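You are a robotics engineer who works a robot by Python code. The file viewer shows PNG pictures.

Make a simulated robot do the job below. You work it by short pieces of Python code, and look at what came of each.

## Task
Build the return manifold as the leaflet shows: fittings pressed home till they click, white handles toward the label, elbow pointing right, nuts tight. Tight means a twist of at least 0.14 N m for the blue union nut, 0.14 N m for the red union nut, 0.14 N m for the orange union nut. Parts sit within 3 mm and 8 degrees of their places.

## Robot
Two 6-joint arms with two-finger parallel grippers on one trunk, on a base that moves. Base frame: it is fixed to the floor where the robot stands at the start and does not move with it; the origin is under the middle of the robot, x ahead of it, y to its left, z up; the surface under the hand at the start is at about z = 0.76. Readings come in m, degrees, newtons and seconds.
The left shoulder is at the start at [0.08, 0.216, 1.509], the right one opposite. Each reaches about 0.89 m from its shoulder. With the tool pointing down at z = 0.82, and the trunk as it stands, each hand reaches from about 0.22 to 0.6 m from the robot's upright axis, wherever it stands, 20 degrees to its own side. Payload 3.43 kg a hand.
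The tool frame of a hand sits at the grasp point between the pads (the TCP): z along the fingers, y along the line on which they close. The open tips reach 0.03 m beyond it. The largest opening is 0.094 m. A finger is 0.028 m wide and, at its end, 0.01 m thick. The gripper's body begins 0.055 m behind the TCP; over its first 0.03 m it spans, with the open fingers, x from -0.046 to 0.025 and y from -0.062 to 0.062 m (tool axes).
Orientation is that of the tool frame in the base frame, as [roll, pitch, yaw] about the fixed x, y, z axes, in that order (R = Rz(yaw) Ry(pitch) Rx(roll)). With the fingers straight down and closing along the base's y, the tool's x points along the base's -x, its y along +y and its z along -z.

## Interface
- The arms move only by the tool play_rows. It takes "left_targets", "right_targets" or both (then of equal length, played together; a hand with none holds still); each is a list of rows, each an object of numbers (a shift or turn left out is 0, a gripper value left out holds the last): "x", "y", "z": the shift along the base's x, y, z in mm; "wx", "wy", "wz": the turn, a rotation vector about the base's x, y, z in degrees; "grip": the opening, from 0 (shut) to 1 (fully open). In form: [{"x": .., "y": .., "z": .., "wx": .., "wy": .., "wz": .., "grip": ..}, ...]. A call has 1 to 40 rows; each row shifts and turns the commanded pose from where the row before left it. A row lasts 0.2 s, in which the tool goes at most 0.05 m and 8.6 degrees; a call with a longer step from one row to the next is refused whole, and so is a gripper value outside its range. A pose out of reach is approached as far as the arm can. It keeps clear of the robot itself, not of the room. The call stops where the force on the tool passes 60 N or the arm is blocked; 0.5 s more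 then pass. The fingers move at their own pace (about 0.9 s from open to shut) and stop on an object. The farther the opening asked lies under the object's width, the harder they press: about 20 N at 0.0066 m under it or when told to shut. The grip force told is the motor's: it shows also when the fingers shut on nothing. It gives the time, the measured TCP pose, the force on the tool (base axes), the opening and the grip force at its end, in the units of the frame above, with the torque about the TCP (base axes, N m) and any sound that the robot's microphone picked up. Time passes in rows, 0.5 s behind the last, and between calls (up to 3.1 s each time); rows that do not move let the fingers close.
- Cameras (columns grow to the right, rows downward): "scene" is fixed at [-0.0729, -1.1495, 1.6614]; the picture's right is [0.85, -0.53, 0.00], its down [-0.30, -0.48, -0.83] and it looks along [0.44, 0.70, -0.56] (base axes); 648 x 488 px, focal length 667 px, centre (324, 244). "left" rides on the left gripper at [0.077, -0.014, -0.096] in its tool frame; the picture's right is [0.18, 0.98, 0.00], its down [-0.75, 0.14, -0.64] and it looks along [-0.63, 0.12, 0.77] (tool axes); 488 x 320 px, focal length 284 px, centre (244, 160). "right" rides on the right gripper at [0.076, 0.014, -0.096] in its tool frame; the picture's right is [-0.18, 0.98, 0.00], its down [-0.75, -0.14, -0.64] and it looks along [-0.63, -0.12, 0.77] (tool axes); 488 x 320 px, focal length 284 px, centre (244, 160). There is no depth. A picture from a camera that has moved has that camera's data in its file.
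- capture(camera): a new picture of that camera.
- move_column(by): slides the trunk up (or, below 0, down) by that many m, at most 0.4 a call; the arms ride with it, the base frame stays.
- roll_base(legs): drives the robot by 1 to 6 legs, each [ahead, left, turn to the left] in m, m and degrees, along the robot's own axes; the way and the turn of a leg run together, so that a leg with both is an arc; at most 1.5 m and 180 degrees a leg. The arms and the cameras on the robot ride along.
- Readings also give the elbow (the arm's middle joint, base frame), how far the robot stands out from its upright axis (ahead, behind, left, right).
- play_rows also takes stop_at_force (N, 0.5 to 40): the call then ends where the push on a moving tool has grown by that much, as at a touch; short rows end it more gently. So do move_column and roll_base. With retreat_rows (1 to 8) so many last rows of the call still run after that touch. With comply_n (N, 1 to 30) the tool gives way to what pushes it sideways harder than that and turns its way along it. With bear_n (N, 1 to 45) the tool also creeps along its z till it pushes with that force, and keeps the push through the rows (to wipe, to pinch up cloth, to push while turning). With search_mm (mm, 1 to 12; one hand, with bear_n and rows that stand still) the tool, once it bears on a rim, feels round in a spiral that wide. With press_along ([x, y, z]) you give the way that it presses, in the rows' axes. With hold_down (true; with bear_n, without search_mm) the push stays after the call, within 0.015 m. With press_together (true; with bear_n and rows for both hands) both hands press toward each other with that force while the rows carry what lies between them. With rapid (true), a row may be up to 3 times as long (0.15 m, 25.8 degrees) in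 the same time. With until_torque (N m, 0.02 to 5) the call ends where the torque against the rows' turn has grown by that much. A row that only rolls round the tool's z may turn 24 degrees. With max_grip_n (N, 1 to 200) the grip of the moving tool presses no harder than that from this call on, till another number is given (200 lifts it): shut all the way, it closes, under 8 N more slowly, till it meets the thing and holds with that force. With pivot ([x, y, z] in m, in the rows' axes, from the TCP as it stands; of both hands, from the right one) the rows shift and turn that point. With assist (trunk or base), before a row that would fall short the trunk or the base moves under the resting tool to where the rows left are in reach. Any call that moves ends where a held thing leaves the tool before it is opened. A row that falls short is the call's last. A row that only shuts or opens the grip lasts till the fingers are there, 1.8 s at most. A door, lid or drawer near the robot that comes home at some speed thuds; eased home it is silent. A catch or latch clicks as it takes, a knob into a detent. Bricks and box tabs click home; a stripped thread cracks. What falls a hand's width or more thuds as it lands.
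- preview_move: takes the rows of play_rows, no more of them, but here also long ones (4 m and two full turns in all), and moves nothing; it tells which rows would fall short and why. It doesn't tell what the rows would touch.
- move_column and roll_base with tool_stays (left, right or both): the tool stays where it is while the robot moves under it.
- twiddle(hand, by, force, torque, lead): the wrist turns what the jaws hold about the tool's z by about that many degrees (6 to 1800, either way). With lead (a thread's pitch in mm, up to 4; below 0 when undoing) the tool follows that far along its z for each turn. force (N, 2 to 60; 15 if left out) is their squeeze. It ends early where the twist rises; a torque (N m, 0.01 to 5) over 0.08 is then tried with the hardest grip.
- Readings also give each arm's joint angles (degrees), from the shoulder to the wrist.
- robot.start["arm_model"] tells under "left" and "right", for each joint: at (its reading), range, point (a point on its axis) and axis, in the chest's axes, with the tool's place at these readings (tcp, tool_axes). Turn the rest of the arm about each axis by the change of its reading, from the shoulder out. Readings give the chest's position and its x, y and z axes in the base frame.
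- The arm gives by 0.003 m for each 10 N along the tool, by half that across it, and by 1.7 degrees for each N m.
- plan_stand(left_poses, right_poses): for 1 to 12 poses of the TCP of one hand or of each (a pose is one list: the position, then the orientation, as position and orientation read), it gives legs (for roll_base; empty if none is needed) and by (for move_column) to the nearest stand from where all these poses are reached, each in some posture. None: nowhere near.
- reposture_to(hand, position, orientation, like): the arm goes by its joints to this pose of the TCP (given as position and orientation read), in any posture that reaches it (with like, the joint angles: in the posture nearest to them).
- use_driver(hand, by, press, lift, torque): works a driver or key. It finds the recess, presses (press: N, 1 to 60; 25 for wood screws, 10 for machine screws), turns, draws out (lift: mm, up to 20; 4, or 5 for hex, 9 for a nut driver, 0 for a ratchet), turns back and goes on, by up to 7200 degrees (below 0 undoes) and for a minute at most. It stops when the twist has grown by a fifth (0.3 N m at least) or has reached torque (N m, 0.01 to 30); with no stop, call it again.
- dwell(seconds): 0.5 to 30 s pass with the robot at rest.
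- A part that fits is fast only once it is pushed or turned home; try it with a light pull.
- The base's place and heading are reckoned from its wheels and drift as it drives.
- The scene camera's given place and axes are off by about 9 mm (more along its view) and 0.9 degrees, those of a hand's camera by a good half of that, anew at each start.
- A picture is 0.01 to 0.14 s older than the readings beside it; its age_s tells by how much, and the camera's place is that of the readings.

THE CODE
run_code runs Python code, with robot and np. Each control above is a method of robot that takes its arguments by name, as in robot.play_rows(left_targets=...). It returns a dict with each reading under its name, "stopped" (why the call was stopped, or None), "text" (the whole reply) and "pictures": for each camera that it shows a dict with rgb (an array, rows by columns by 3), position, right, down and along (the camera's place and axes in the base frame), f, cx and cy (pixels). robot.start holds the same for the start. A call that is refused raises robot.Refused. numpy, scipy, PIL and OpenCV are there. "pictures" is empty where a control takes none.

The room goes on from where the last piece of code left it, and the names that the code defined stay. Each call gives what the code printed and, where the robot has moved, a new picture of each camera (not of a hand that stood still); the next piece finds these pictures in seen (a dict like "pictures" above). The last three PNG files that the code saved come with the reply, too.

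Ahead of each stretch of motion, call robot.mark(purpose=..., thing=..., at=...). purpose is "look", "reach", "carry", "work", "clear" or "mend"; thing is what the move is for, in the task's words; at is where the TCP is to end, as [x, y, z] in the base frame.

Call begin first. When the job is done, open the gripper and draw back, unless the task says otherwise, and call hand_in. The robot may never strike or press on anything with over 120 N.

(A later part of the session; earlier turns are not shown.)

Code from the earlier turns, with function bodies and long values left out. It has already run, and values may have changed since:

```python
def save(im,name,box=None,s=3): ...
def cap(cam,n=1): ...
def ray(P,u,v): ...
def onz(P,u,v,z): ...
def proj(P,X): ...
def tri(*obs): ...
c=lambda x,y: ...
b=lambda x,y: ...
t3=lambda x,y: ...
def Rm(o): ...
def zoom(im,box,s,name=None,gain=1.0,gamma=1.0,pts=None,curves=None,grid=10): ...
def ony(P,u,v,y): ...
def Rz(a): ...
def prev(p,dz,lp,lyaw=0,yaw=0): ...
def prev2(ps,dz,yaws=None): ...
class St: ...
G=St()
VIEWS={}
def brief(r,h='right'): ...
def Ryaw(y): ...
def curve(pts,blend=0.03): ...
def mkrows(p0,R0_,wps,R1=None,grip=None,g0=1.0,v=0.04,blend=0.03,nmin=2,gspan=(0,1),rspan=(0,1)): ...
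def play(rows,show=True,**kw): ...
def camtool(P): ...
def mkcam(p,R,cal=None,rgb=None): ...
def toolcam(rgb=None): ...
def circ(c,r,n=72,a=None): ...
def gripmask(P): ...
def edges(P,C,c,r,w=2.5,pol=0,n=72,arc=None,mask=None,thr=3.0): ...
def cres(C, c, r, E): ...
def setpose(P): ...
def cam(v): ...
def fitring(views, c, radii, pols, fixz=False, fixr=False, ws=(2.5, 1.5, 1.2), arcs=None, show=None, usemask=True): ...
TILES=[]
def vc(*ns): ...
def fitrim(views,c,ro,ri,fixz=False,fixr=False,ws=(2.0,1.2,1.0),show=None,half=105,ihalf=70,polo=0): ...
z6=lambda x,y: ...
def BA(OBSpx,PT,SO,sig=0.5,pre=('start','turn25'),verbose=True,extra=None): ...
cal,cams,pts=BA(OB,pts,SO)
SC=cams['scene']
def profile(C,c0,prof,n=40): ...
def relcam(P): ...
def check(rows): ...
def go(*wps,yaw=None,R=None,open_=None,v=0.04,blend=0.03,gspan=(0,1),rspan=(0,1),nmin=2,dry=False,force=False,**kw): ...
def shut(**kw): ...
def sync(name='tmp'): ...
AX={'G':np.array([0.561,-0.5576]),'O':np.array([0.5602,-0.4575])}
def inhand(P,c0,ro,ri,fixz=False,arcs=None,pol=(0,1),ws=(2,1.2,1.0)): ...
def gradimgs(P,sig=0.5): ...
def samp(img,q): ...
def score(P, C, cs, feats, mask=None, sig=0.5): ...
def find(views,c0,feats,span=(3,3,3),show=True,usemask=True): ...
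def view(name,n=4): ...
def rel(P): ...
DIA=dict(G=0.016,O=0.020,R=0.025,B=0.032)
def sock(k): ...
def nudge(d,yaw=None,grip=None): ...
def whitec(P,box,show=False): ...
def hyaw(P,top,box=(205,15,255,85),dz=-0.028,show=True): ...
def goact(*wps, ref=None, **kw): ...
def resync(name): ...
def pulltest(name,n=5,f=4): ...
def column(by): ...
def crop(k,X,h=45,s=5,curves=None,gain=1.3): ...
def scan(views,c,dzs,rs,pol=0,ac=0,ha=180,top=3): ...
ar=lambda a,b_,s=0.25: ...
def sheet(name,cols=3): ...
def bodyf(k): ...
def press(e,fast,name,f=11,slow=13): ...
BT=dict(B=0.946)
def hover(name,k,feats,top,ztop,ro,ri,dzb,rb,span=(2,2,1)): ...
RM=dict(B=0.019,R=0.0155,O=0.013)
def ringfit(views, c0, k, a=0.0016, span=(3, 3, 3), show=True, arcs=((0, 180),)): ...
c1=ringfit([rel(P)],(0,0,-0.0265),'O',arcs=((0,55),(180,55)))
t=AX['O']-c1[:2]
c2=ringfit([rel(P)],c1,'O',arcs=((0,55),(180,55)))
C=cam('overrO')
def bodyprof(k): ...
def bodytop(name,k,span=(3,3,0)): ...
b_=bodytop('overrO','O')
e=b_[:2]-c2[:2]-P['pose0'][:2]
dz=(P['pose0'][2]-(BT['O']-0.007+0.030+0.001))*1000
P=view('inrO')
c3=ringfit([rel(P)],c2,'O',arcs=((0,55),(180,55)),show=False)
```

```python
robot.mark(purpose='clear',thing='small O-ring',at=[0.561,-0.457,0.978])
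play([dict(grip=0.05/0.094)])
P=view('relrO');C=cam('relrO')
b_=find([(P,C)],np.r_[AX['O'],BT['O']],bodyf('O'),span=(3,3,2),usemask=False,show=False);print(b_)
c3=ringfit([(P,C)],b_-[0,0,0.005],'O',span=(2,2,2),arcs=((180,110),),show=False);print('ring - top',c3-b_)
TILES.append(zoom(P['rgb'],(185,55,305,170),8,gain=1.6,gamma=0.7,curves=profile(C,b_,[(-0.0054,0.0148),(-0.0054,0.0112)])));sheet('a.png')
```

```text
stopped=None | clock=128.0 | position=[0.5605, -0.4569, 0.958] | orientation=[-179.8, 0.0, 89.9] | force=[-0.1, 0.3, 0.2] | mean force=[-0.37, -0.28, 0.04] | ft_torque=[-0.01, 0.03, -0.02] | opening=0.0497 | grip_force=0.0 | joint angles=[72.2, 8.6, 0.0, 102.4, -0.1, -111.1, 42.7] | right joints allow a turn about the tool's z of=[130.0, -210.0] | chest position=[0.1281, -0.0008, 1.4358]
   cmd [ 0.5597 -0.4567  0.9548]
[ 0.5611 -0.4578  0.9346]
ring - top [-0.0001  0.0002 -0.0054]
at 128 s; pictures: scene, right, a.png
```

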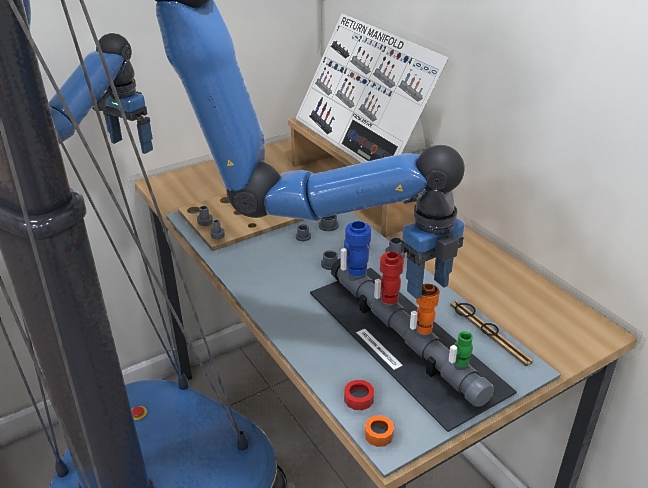

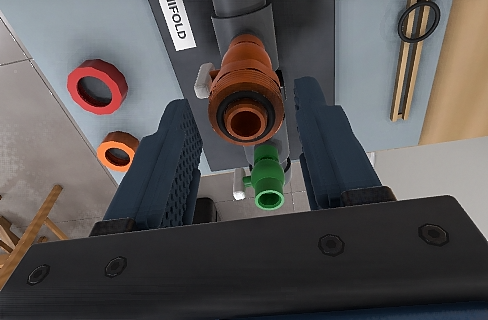

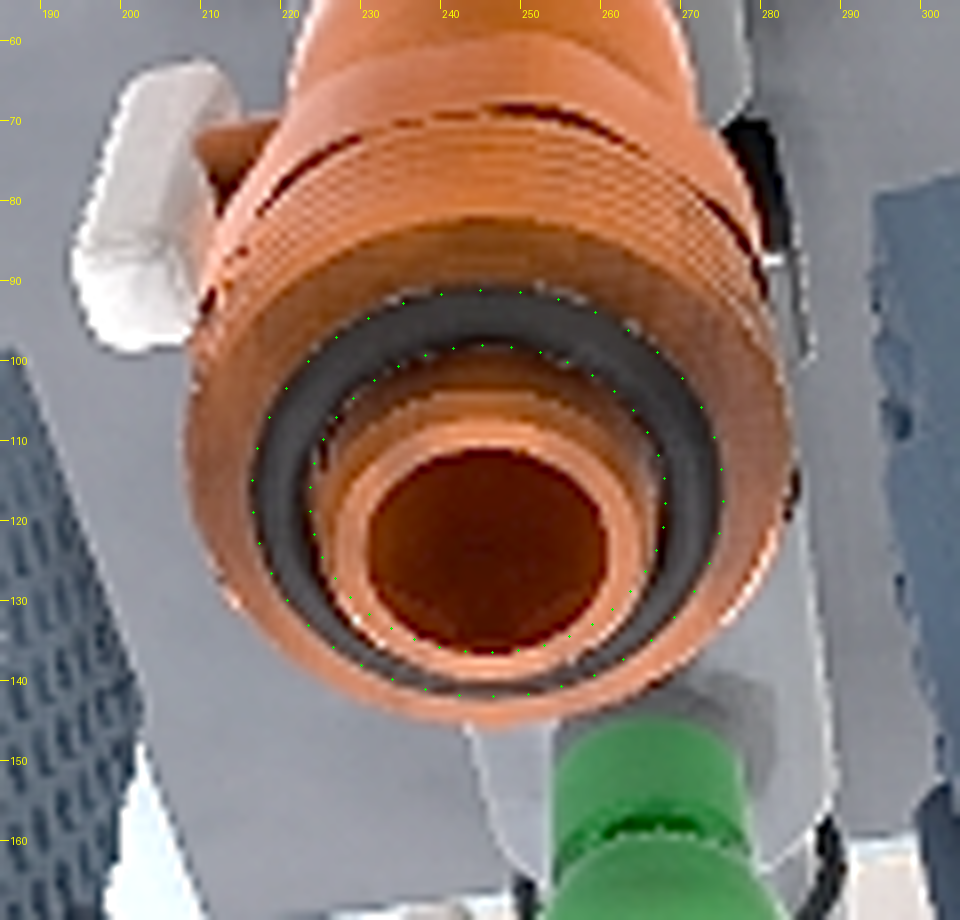

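```python
AX['O']=np.array([0.561,-0.4577])
robot.mark(purpose='reach',thing='middle O-ring (red union)',at=[0.712,-0.478,0.806])
wp=[(G.p[0],G.p[1],0.977),(0.64,-0.468,0.977),(0.711,-0.479,0.90),(0.711,-0.479,0.812)]
go(*wp[:3],(0.711,-0.479,0.804),blend=[0.007,0.04,0.04],dry=True)
go(*wp,blend=[0.007,0.04,0.04],v=0.04)
P=view('grR');c1=ringfit([(P,cam('grR'))],(0.712,-0.478,0.7797),'R');print(c1,'rel',c1-P['pose0']);sheet('a.png')
```

```text
10 rows None
stopped=None | clock=130.4 | position=[0.712, -0.4784, 0.8168] | orientation=[-179.8, -0.1, 89.9] | force=[0.4, -0.1, 0.2] | ft_torque=[0.0, 0.0, -0.02] | opening=0.0497 | grip_force=0.1 | joint angles=[61.7, 35.7, 0.0, 34.6, -0.1, -70.5, 53.3] | right joints allow a turn about the tool's z of=[120.0, -220.0] | chest position=[0.1284, -0.0009, 1.4358]
   cmd [ 0.711 -0.479  0.812]
[ 0.7128 -0.4791  0.7799] rel [ 0.0005 -0.0016 -0.0368]
at 130 s; pictures: scene, right, a.png
```

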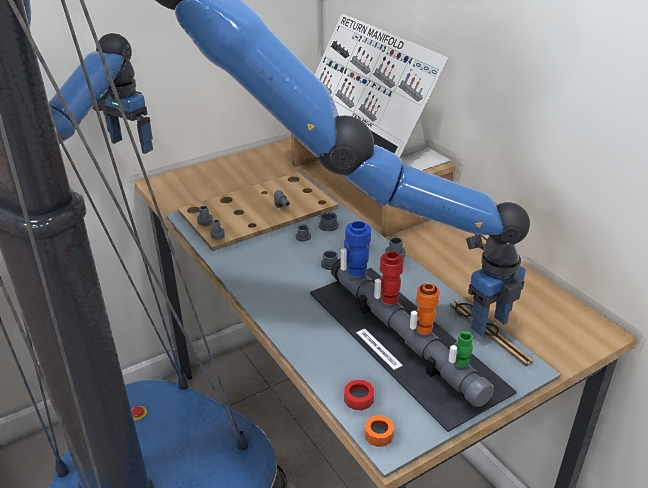

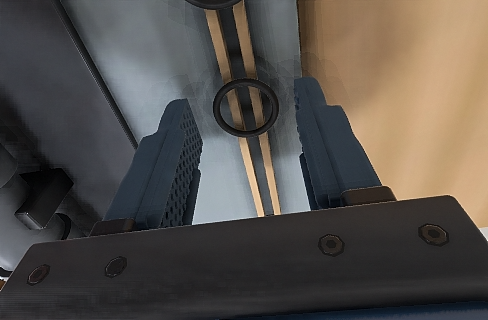

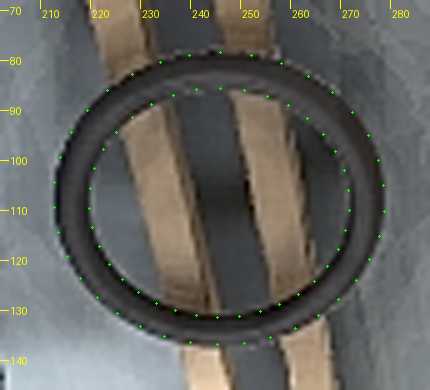

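```python
G.p[2]+=0.003
play([nudge((0.0005,-0.0016,-0.005)),nudge((0,0,-0.005),grip=0.043/0.094)],show=False)
shut(max_grip_n=7)
P=view('grR2');c1=ringfit([rel(P)],(0,0,-0.0265),'R',arcs=((0,55),(180,55)));print(c1,P['pose0'])
assert -0.0285<c1[2]<-0.024 and G.last['right_opening']>0.03
robot.mark(purpose='carry',thing='middle O-ring to the red union body',at=[0.56,-0.353,0.963])
column(0.033)
t=AX['R']-c1[:2]
go((0.69,-0.46,0.985),(t[0],t[1],0.988),(t[0],t[1],0.977),blend=[0.06,0.01],v=0.04)
P=view('overrR');c2=ringfit([rel(P)],c1,'R',arcs=((0,55),(180,55)));print(c2,P['pose0'])
b_=bodytop('overrR','R');print(b_,bodytop('overrR','R',(3,3,2)));e=b_[:2]-c2[:2]-P['pose0'][:2];print(e);sheet('a.png')
```

```text
stopped=None | clock=132.2 | position=[0.7124, -0.481, 0.8063] | orientation=[-179.8, -0.1, 89.9] | force=[-0.3, 0.0, 0.8] | mean force=[-0.04, 0.26, 0.16] | ft_torque=[-0.02, 0.0, 0.01] | opening=0.035 | grip_force=5.1 | joint angles=[61.8, 38.9, 0.0, 26.2, -0.1, -65.3, 53.1] | right joints allow a turn about the tool's z of=[120.0, -220.0] | chest position=[0.1269, -0.0005, 1.4375]
   cmd [ 0.7115 -0.4806  0.805 ]
[ 0.0003  0.0004 -0.026 ] [ 0.7121 -0.4801  0.8065]
stopped=None | clock=133.3 | position=[0.7116, -0.4809, 0.8389] | orientation=[-179.8, -0.1, 89.9] | force=[0.2, -0.7, -0.3] | ft_torque=[-0.02, 0.04, 0.01] | opening=0.035 | grip_force=6.2 | joint angles=[61.8, 39.1, 0.0, 25.7, -0.1, -65.0, 53.2] | chest position=[0.1276, -0.0, 1.4711]
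stopped=None | clock=135.7 | position=[0.5599, -0.3539, 0.9751] | orientation=[-179.8, -0.1, 89.9] | force=[-0.7, -0.7, 0.6] | ft_torque=[0.02, 0.0, 0.0] | opening=0.035 | grip_force=5.5 | joint angles=[60.2, -2.6, 0.0, 112.7, -0.1, -110.2, 54.7] | right joints allow a turn about the tool's z of=[110.0, -220.0] | chest position=[0.1278, -0.0003, 1.4711]
   cmd [ 0.56   -0.3532  0.977 ]
[ 0.0004  0.0005 -0.0259] [ 0.56   -0.353   0.9756]
[ 0.5613 -0.3522  0.9393] [ 0.5613 -0.3522  0.9393]
[0.0009 0.0003]
at 136 s; pictures: scene, right, left, a.png
```

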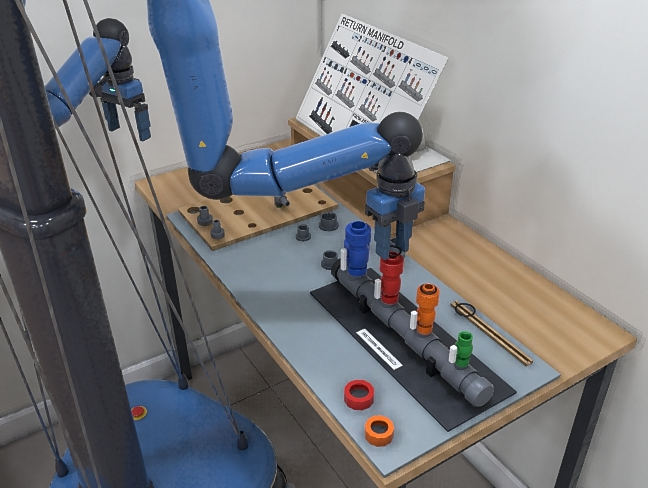

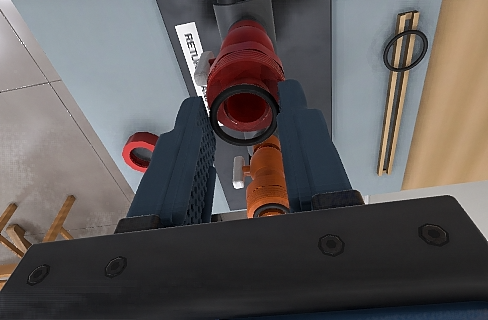

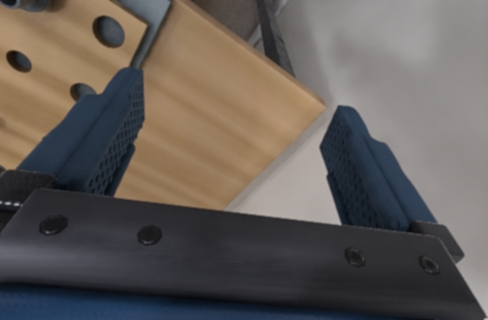

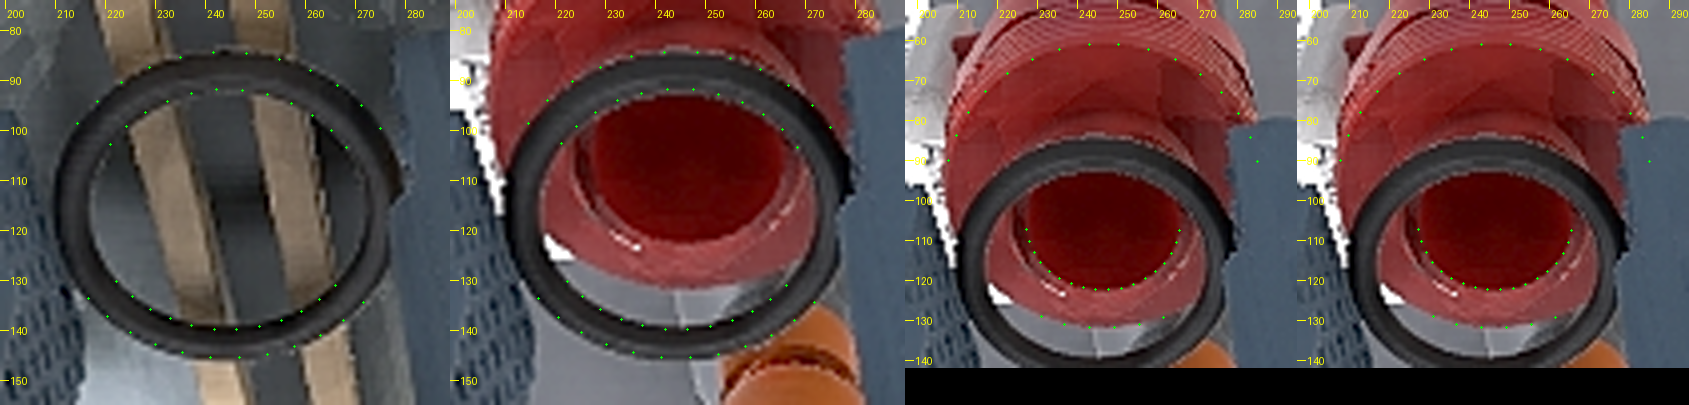

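```python
def lowerring(k,name,e):
    P=VIEWS[name];dz=(P['pose0'][2]-(BT[k]-0.007+0.030+0.001))*1000;n=int(np.ceil(dz/2.4))
    r=play([dict(x=float(e[0]*800),y=float(e[1]*800),z=-dz/n)]+[dict(z=-dz/n)]*(n-1),stop_at_force=2.5)
    P=resync('inr'+k) if r['stopped'] else view('inr'+k)
    TILES.append(zoom(P['rgb'],(185,50,305,165),7,gain=1.6,gamma=0.7));sheet('a.png')
lowerring('R','overrR',e)
```

```text
stopped=None | clock=137.2 | position=[0.5611, -0.3528, 0.965] | orientation=[-179.8, -0.1, 89.9] | force=[-0.2, -0.1, -0.1] | ft_torque=[-0.04, -0.03, 0.0] | opening=0.035 | grip_force=5.2 | joint angles=[60.0, -3.0, 0.0, 110.9, -0.1, -108.2, 54.9] | right joints allow a turn about the tool's z of=[110.0, -220.0] | chest position=[0.1273, 0.0002, 1.4711]
   cmd [ 0.5607 -0.353   0.9647]
at 137 s; pictures: scene, right, a.png
```

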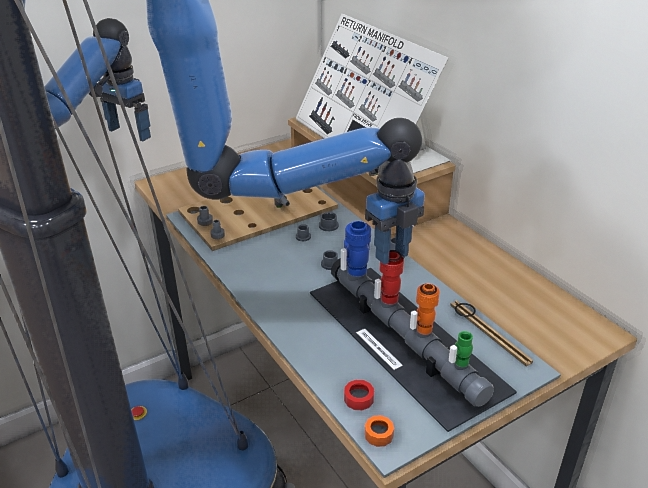

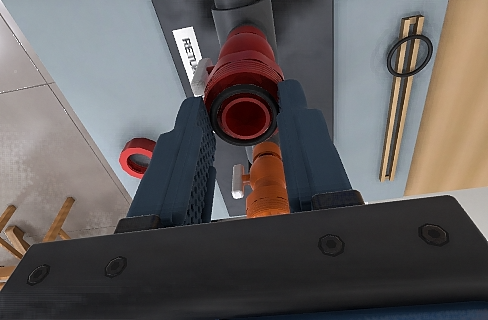

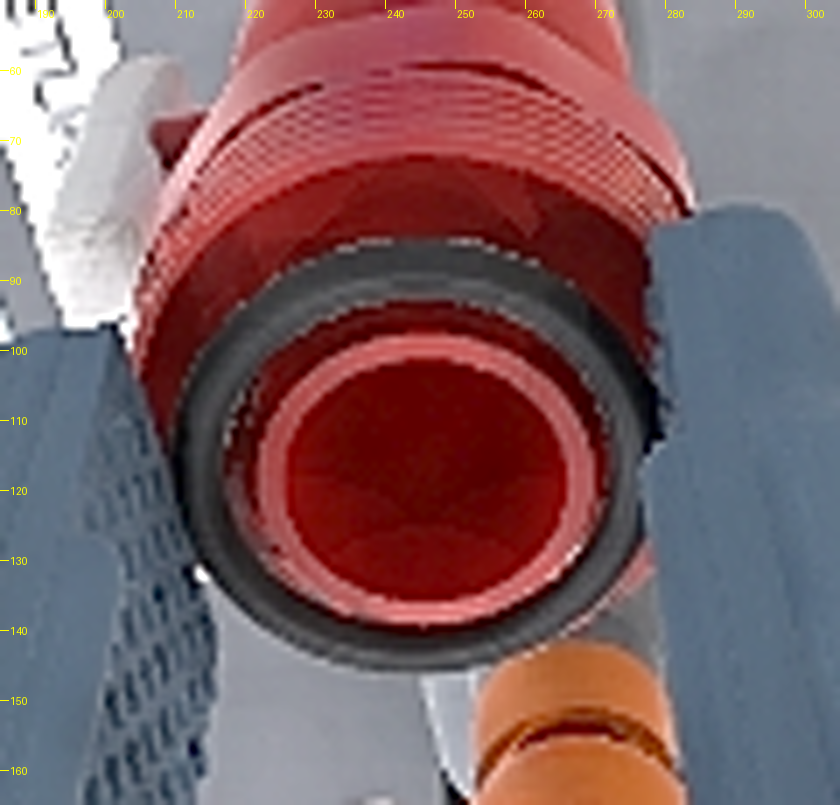

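```python
play([dict(z=-2.0),dict(grip=0.056/0.094)])
def ringcheck(k):
    P=view('relr'+k);C=cam('relr'+k)
    b_=find([(P,C)],np.r_[AX[k],BT[k]],bodyf(k),span=(3,3,2),usemask=False,show=False);print(b_)
    c3=ringfit([(P,C)],b_-[0,0,0.005],k,span=(2,2,2),arcs=((180,110),),show=False);print('ring - top',c3-b_)
    TILES.append(zoom(P['rgb'],(185,50,305,165),7,gain=1.6,gamma=0.7,curves=profile(C,b_,[(-0.0054,RM[k]+0.0018),(-0.0054,RM[k]-0.0018)])));sheet('a.png');return b_,c3-b_
ringcheck('R')
```

```text
stopped=None | clock=138.1 | position=[0.5611, -0.3539, 0.9632] | orientation=[-179.8, -0.1, 89.9] | force=[0.1, 0.2, 0.5] | ft_torque=[0.0, -0.04, 0.01] | opening=0.0557 | grip_force=0.0 | joint angles=[60.0, -3.0, 0.0, 110.7, -0.1, -107.9, 54.9] | right joints allow a turn about the tool's z of=[110.0, -220.0] | chest position=[0.1273, 0.0001, 1.4711]
   cmd [ 0.5607 -0.353   0.9627]
[ 0.5618 -0.353   0.9391]
ring - top [-0.0004  0.0006 -0.0053]
at 138 s; pictures: scene, right, a.png
```

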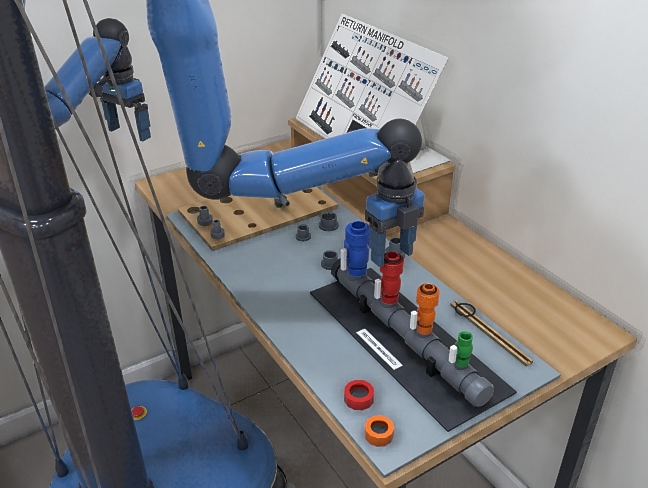

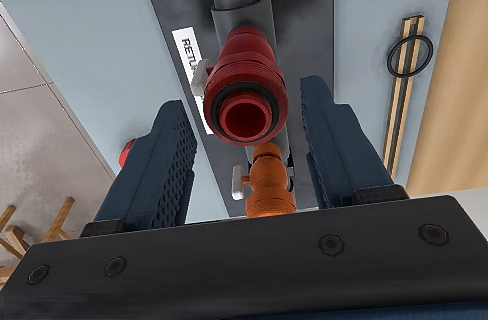

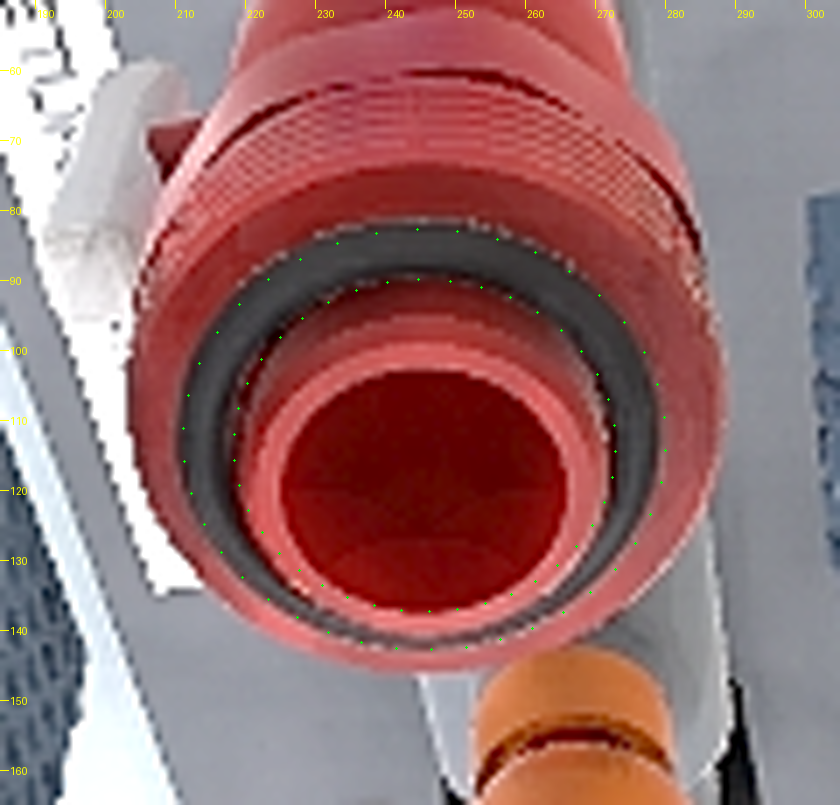

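```python
AX['R']=np.array([0.5608,-0.3529])
robot.mark(purpose='reach',thing='large O-ring (blue union)',at=[0.712,-0.408,0.806])
wp=[(G.p[0],G.p[1],0.984),(0.64,-0.38,0.984),(0.7115,-0.409,0.90),(0.7115,-0.409,0.812)]
go(*wp[:3],(0.7115,-0.409,0.804),blend=[0.007,0.04,0.04],dry=True)
go(*wp,blend=[0.007,0.04,0.04],v=0.04)
P=view('grB');c1=ringfit([(P,cam('grB'))],(0.712,-0.408,0.7797),'B');d=c1-P['pose0'];print(c1,'rel',d);sheet('a.png')
```

```text
10 rows None
stopped=None | clock=140.7 | position=[0.7126, -0.4077, 0.8114] | orientation=[-179.8, -0.1, 89.9] | force=[-0.1, 0.0, 0.3] | ft_torque=[0.02, 0.0, -0.01] | opening=0.0557 | grip_force=0.0 | joint angles=[55.0, 29.6, 0.0, 37.6, -0.1, -67.4, 60.0] | right joints allow a turn about the tool's z of=[110.0, -230.0] | chest position=[0.1271, 0.0003, 1.4711]
   cmd [ 0.7115 -0.409   0.812 ]
[ 0.7127 -0.4086  0.7794] rel [ 0.     -0.0022 -0.032 ]
at 141 s; pictures: scene, right, a.png
```

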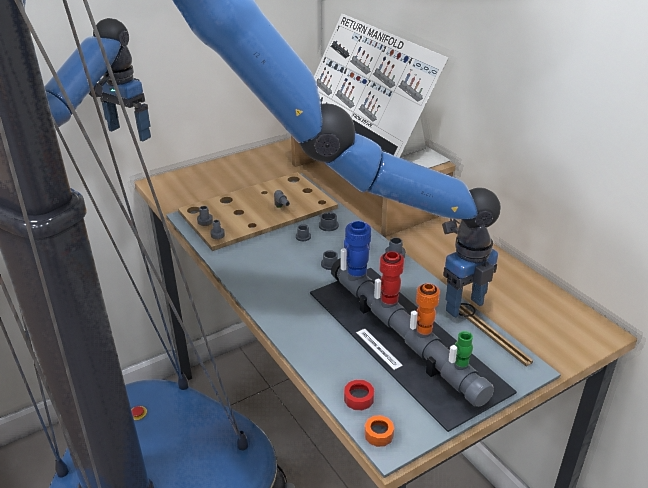

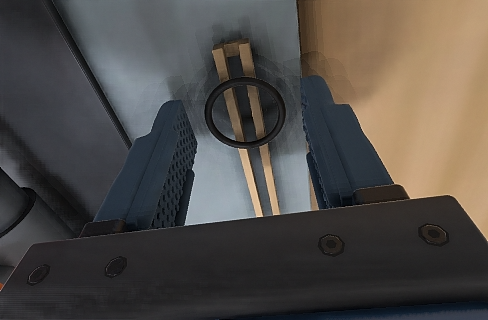

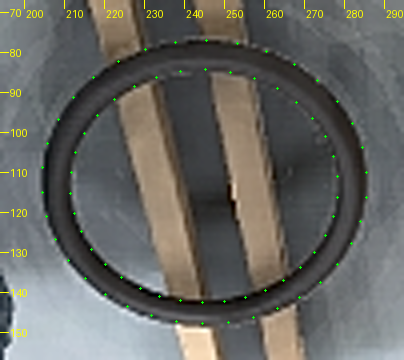

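```python
play([nudge((0,-0.002,-0.003)),nudge((0,0,-0.0025),grip=0.05/0.094)],show=False)
shut(max_grip_n=7)
P=view('grB2');c1=ringfit([rel(P)],(0,0,-0.0265),'B',arcs=((0,55),(180,55)));print(c1,P['pose0'])
assert -0.0285<c1[2]<-0.024 and G.last['right_opening']>0.038
robot.mark(purpose='carry',thing='large O-ring to the blue union body',at=[0.56,-0.243,0.97])
column(0.034)
t=AX['B']+[0.0005,0]-c1[:2]
go((0.69,-0.385,0.995),(t[0],t[1],0.998),(t[0],t[1],0.984),blend=[0.06,0.012],v=0.04)
P=view('overrB');c2=ringfit([rel(P)],c1,'B',arcs=((0,55),(180,55)));print(c2,P['pose0'])
b_=bodytop('overrB','B');print(b_,bodytop('overrB','B',(3,3,2)));e=b_[:2]-c2[:2]-P['pose0'][:2];print(e);sheet('a.png')
```

```text
stopped=None | clock=142.6 | position=[0.7127, -0.4106, 0.8075] | orientation=[179.8, 0.2, 90.0] | force=[-0.3, 0.5, -0.4] | mean force=[0.1, -0.08, 0.26] | ft_torque=[0.01, 0.01, 0.02] | opening=0.0417 | grip_force=5.9 | joint angles=[55.3, 30.4, 0.0, 35.3, -0.1, -65.5, 59.7] | right joints allow a turn about the tool's z of=[110.0, -230.0] | chest position=[0.1273, 0.0002, 1.4711]
   cmd [ 0.7115 -0.411   0.8065]
[ 0.0005  0.0006 -0.0275] [ 0.7124 -0.4101  0.8078]
stopped=None | clock=143.7 | position=[0.7133, -0.41, 0.8412] | orientation=[179.8, 0.2, 90.0] | force=[0.3, 0.7, 0.2] | ft_torque=[-0.03, 0.01, -0.02] | opening=0.0417 | grip_force=5.8 | joint angles=[55.2, 30.0, 0.0, 36.1, -0.1, -66.0, 59.8] | chest position=[0.1274, -0.0006, 1.5028]
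stopped=None | clock=146.8 | position=[0.5598, -0.2418, 0.9866] | orientation=[180.0, -0.3, 89.9] | force=[0.8, -0.5, 0.5] | ft_torque=[0.01, 0.0, 0.05] | opening=0.0417 | grip_force=5.7 | joint angles=[41.4, -11.4, 0.0, 117.2, 0.2, -105.7, 73.6] | right joints allow a turn about the tool's z of=[90.0, -240.0] | chest position=[0.1273, 0.0001, 1.5038]
   cmd [ 0.5598 -0.2434  0.984 ]
[ 0.0004  0.0006 -0.0279] [ 0.5595 -0.2404  0.9865]
[ 0.5615 -0.2423  0.946 ] [ 0.5615 -0.2421  0.9463]
[ 0.0016 -0.0025]
at 147 s; pictures: scene, right, left, a.png
```

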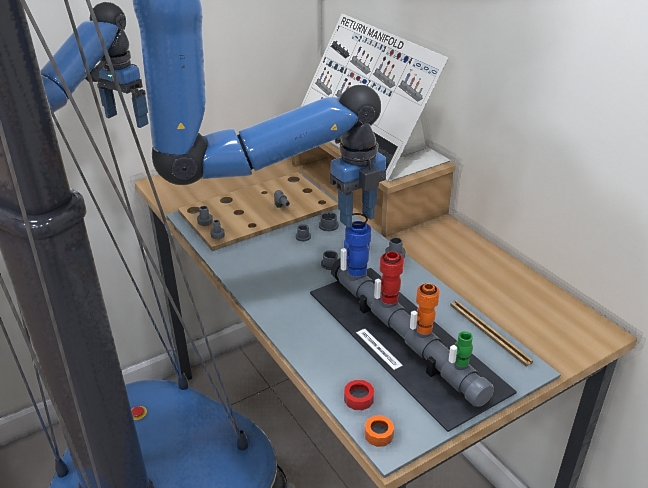

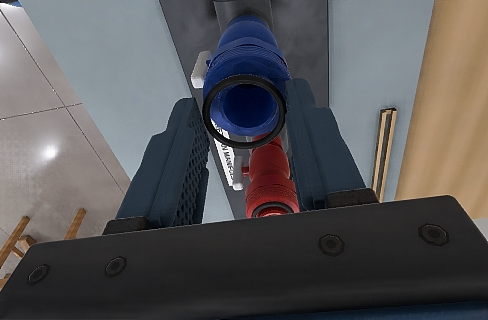

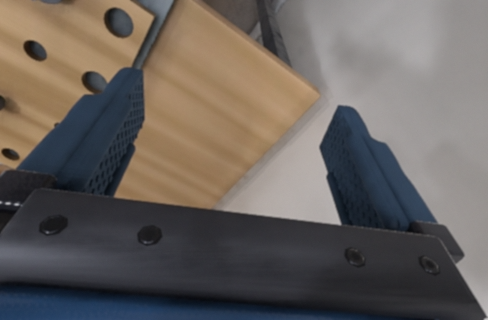

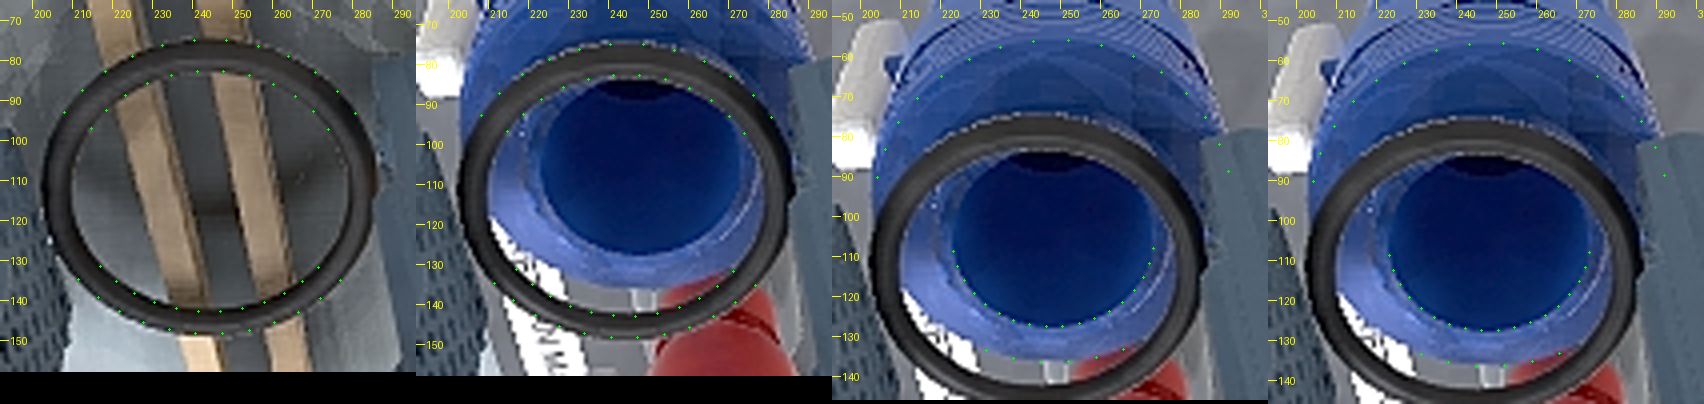

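```python
lowerring('B','overrB',e*1.15)
```

```text
stopped=stopped in row 7 (right hand): the force on the tool changed by as much as was asked; the commanded pose now lies on the row's line, as far along as the tool got | clock=148.8 | position=[0.561, -0.2457, 0.973] | orientation=[180.0, -0.3, 89.9] | force=[0.0, 0.2, 0.4] | ft_torque=[-0.01, 0.03, 0.02] | opening=0.0417 | grip_force=6.5 | joint angles=[42.0, -11.2, 0.0, 114.7, 0.2, -103.5, 73.0] | right joints allow a turn about the tool's z of=[100.0, -240.0] | chest position=[0.1275, 0.0001, 1.5038] | stopped in row 7 (right hand)=the force on the tool changed by as much as was asked; the commanded pose now lies on the row's line, as far along as the tool got
   cmd [ 0.5613 -0.2457  0.9675]
at 149 s; pictures: scene, right, a.png
```

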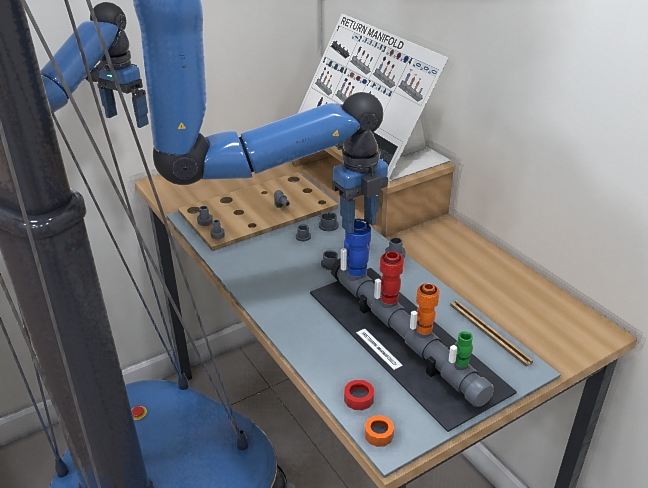

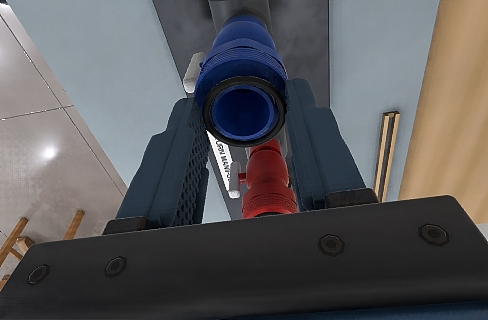

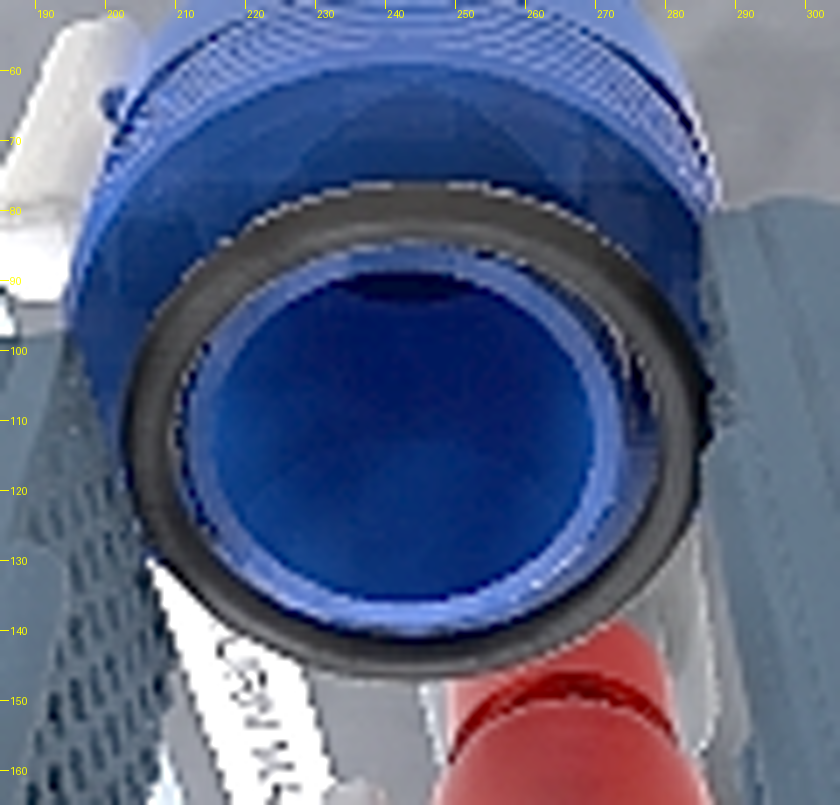

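```python
play([dict(x=-0.6,y=1.6),dict(z=-1.3),dict(z=-1.2),dict(grip=0.056/0.094)])
ringcheck('B')
```

```text
stopped=None | clock=150.3 | position=[0.5627, -0.243, 0.9721] | orientation=[-179.9, -0.2, 89.9] | force=[-0.2, -0.8, 0.5] | ft_torque=[0.03, -0.02, 0.0] | opening=0.0556 | grip_force=0.0 | joint angles=[41.5, -11.1, 0.0, 114.2, 0.1, -103.1, 73.5] | right joints allow a turn about the tool's z of=[90.0, -240.0] | chest position=[0.1277, 0.0001, 1.5038]
   cmd [ 0.5607 -0.2441  0.9709]
[ 0.5611 -0.243   0.9469]
ring - top [ 0.0002 -0.0001 -0.0058]
at 150 s; pictures: scene, right, a.png
```

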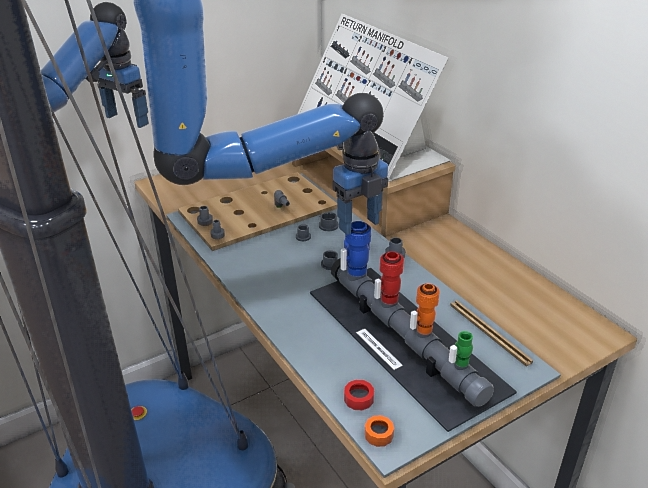

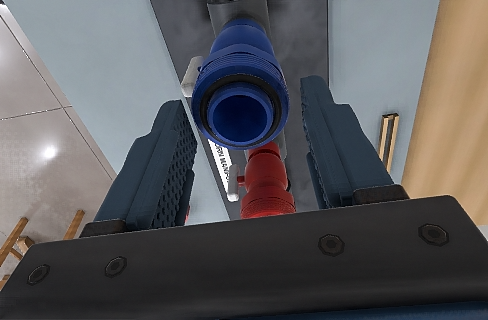

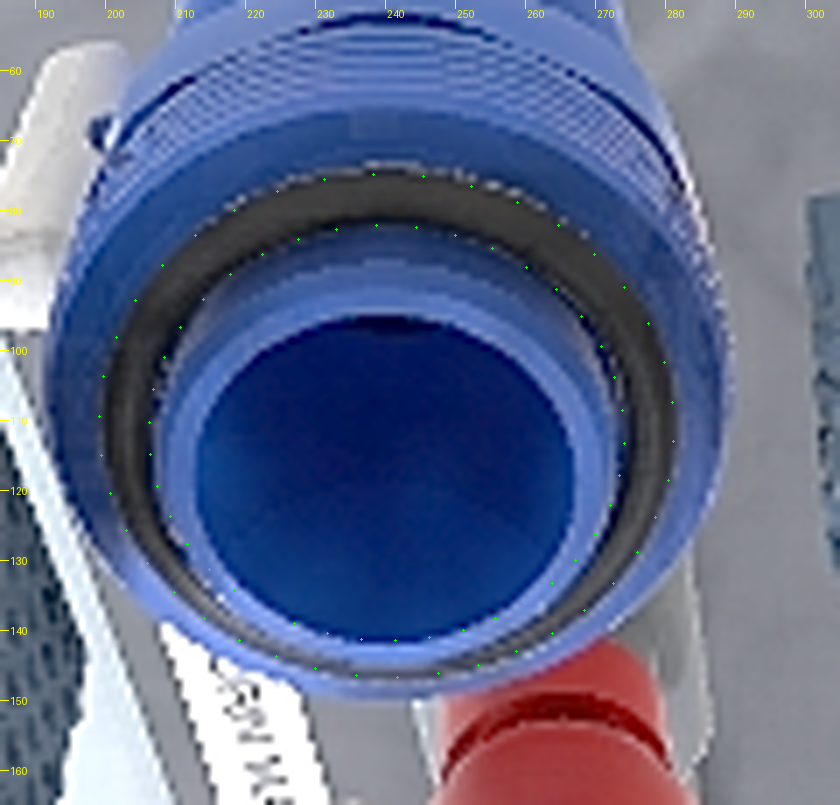

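```python
AX['B']=np.array([0.5603,-0.2428]);BT['B']=0.9464
EV=dict(B=('gO','gG','hoverG','nearPB','inbB'),R=('nearPB','inPB','inbB','overbB','mid'),O=('mid','aboveG','inbB','overbB'))
END={}
for k in 'BRO':
    END[k]=find(vc(*EV[k]),pts['e'+k],sock(k),span=(4,4,2),show=False);print(k,END[k])
    r=DIA[k]/2
    print('  flange top',scan(vc(*EV[k]),END[k],ar(-24,-16),ar(r*1000+5,r*1000+10),0,180,80),'\n  flange foot',scan(vc(*EV[k]),END[k],ar(-28,-22),ar(r*1000+5,r*1000+10),1,180,80))
for k,v in (('B','gO'),('B','gG'),('R','inPB'),('R','inbB')):
    r=DIA[k]/2;crop(v,END[k]-[0,0,0.012],h=55 if v=='gO' else 38,s=5 if v=='gO' else 7,gain=1.6,curves=lambda C:profile(C,END[k],[(0,r+0.004),(-0.021,r+0.0075),(-0.025,r+0.0075)],30))
sheet('a.png')
nB=fitring(vc('inPB','nearPB','overPB','mid','nearPR'),pts['nB'],(0.0213,),(0,),ws=(3,2,1.2,1),show=True);print(nB)
nR=fitring(vc('overrO','inrO','relrO'),pts['nR'],(0.0178,),(0,),ws=(4,3,2,1.2,1),show=True,fixz=True);print(nR)
nO0=onz(SC,*c(317,781),0.7905);nO=fitring(vc('overrO','inrO'),nO0,(0.0153,),(0,),ws=(4,3,2,1.2,1),show=True,fixz=True);print(nO0,nO)
sheet('b.png')
```

```text
B [0.657  0.0174 0.797 ]
  flange top [(np.float64(-23.8), np.float64(24.2), 720), (np.float64(-24.0), np.float64(25.8), 682), (np.float64(-22.2), np.float64(21.2), 641)] 
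  flange foot [(np.float64(-28.0), np.float64(24.5), 960), (np.float64(-22.5), np.float64(21.2), 582), (np.float64(-22.2), np.float64(24.0), 428)]
R [ 0.5733 -0.1188  0.7978]
  flange top [(np.float64(-24.0), np.float64(22.2), 819), (np.float64(-23.0), np.float64(21.2), 733), (np.float64(-20.0), np.float64(17.5), 619)] 
  flange foot [(np.float64(-27.5), np.float64(21.2), 938), (np.float64(-22.2), np.float64(19.2), 489), (np.float64(-23.5), np.float64(18.2), 489)]
O [0.5804 0.0096 0.7978]
  flange top [(np.float64(-24.0), np.float64(18.2), 728), (np.float64(-24.0), np.float64(19.8), 723), (np.float64(-18.0), np.float64(19.8), 563)] 
  flange foot [(np.float64(-28.0), np.float64(18.5), 869), (np.float64(-22.5), np.float64(15.0), 489), (np.float64(-22.2), np.float64(16.0), 486)]
(array([ 0.6582, -0.0997,  0.7901]), array([0.0206]), 0.42, 283)
(array([ 0.4009, -0.4838,  0.7907]), array([0.017]), 0.2, 220)
[ 0.3874 -0.564   0.7905] (array([ 0.3842, -0.5666,  0.7905]), array([0.0145]), 0.36, 148)
at 150 s; pictures: a.png, b.png
```

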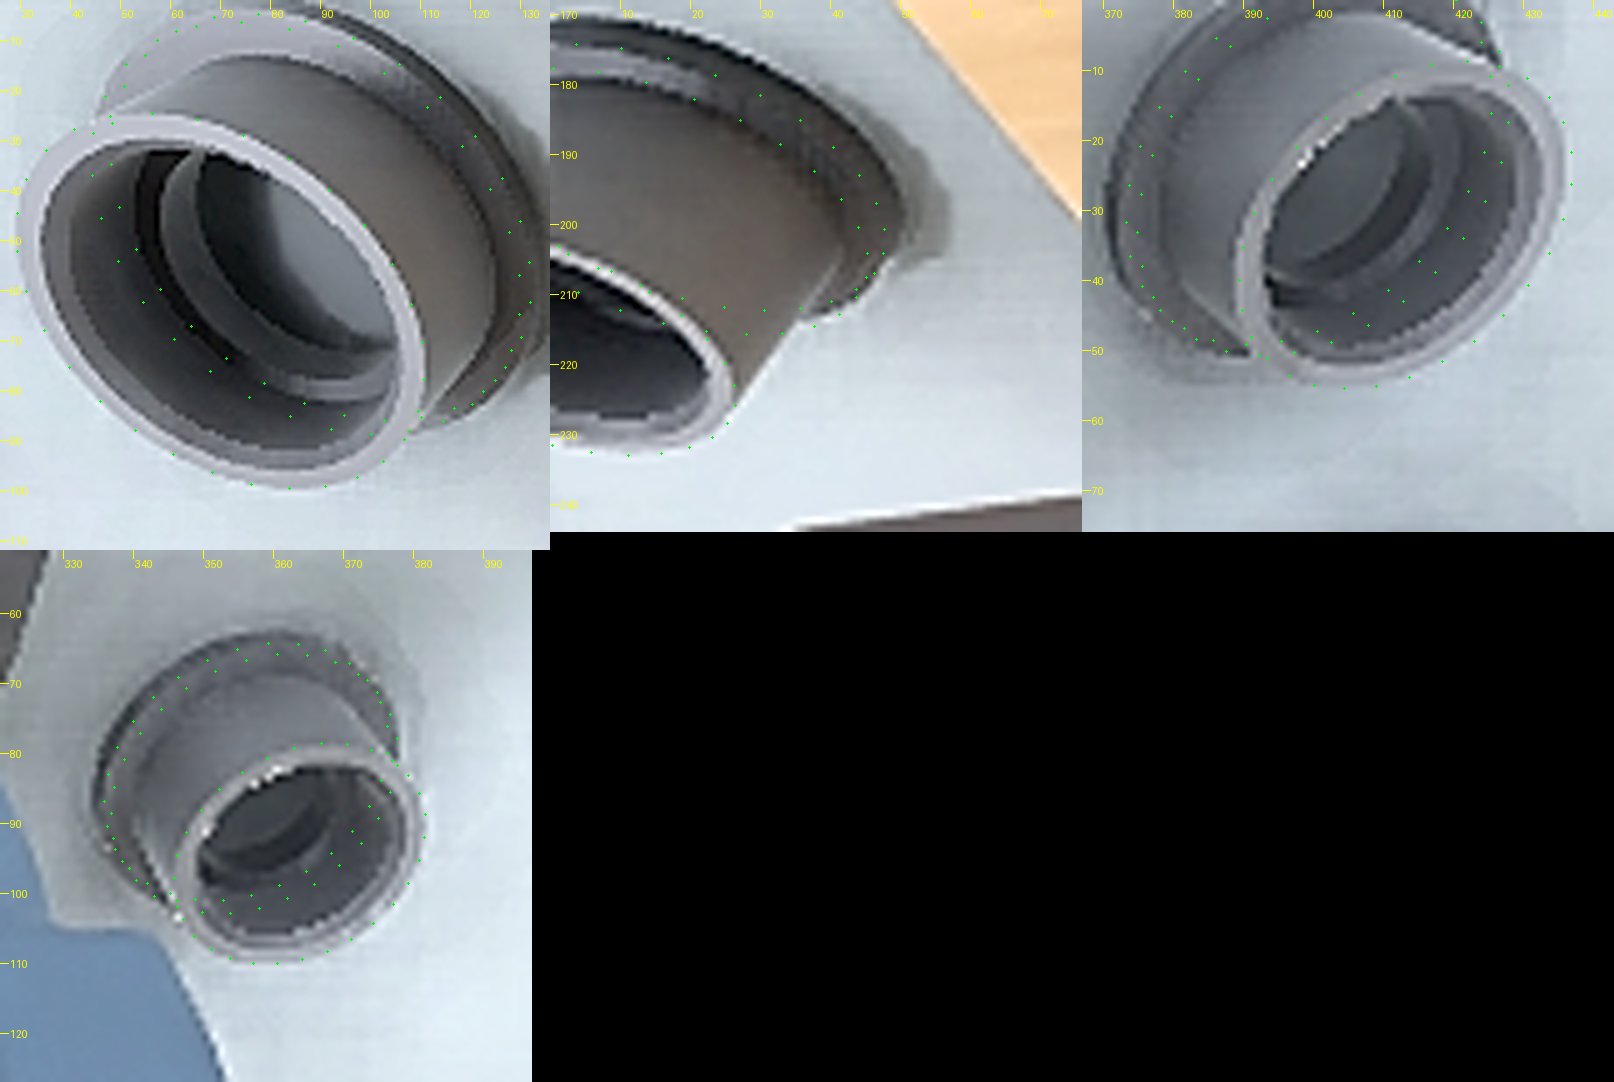

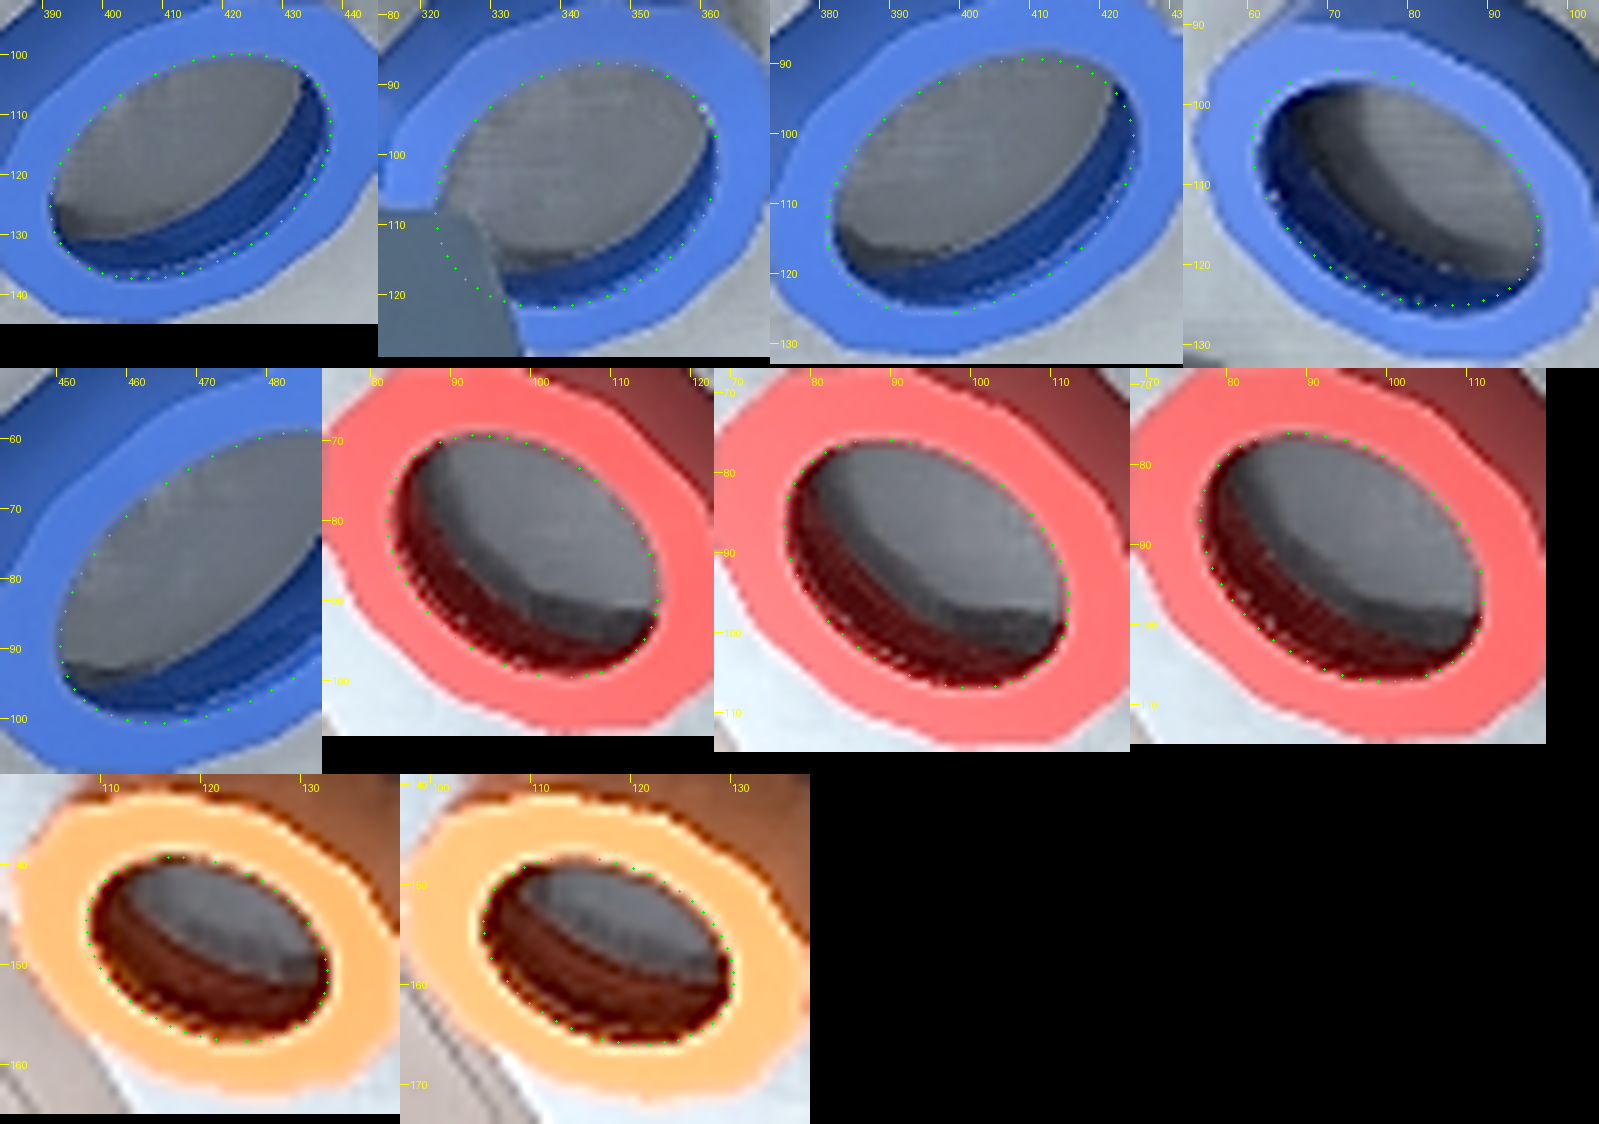

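```python
robot.mark(purpose='reach',thing='small union end (orange union)',at=[0.5804,0.0096,0.81])
def endf(k,rn=0.0036):
    r=DIA[k]/2;return [(0,r+rn,0,0,180),(0,r+0.0017,1,180,90)]
g=END['O']
go((G.p[0],G.p[1],0.992),(0.568,-0.15,0.985),(g[0],g[1],0.88),(g[0],g[1],0.809),open_=0.048,gspan=(0.3,1),blend=[0.009,0.06,0.035],v=0.045)
P=view('geO');top=find([rel(P)],(0,0,-0.013),endf('O'),span=(4,4,3),show=False);print(top,P['pose0'],top+P['pose0'])
f=fitring([rel(P)],top,(0.0136,0.0117),(0,1),fixz=True,usemask=False,ws=(1.5,1,1));print(f)
TILES.append(zoom(P['rgb'],(185,50,305,175),8,gain=1.6,gamma=0.7,curves=profile(rel(P)[1],top,[(0,0.0136),(0,0.0117),(-0.023,0.0136),(-0.023,0.018),(-0.027,0.018)])));sheet('a.png')
```

```text
stopped=None | clock=153.3 | position=[0.5807, 0.0116, 0.8089] | orientation=[-179.9, -0.4, 89.9] | force=[-0.9, 0.6, -0.3] | ft_torque=[0.02, -0.01, -0.02] | opening=0.0526 | grip_force=0.2 | joint angles=[-5.8, 1.3, 0.0, 71.6, 0.2, -72.8, 120.7] | right joints allow a turn about the tool's z of=[50.0, -290.0] | chest position=[0.1275, 0.0001, 1.5038]
   cmd [0.5804 0.0096 0.809 ]
[-0.001  -0.0028 -0.0107] [0.5812 0.0127 0.8098] [0.5802 0.0099 0.7991]
(array([-0.001 , -0.0024, -0.0107]), array([0.0139, 0.0116]), 0.18, 146)
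at 153 s; pictures: scene, right, a.png
```

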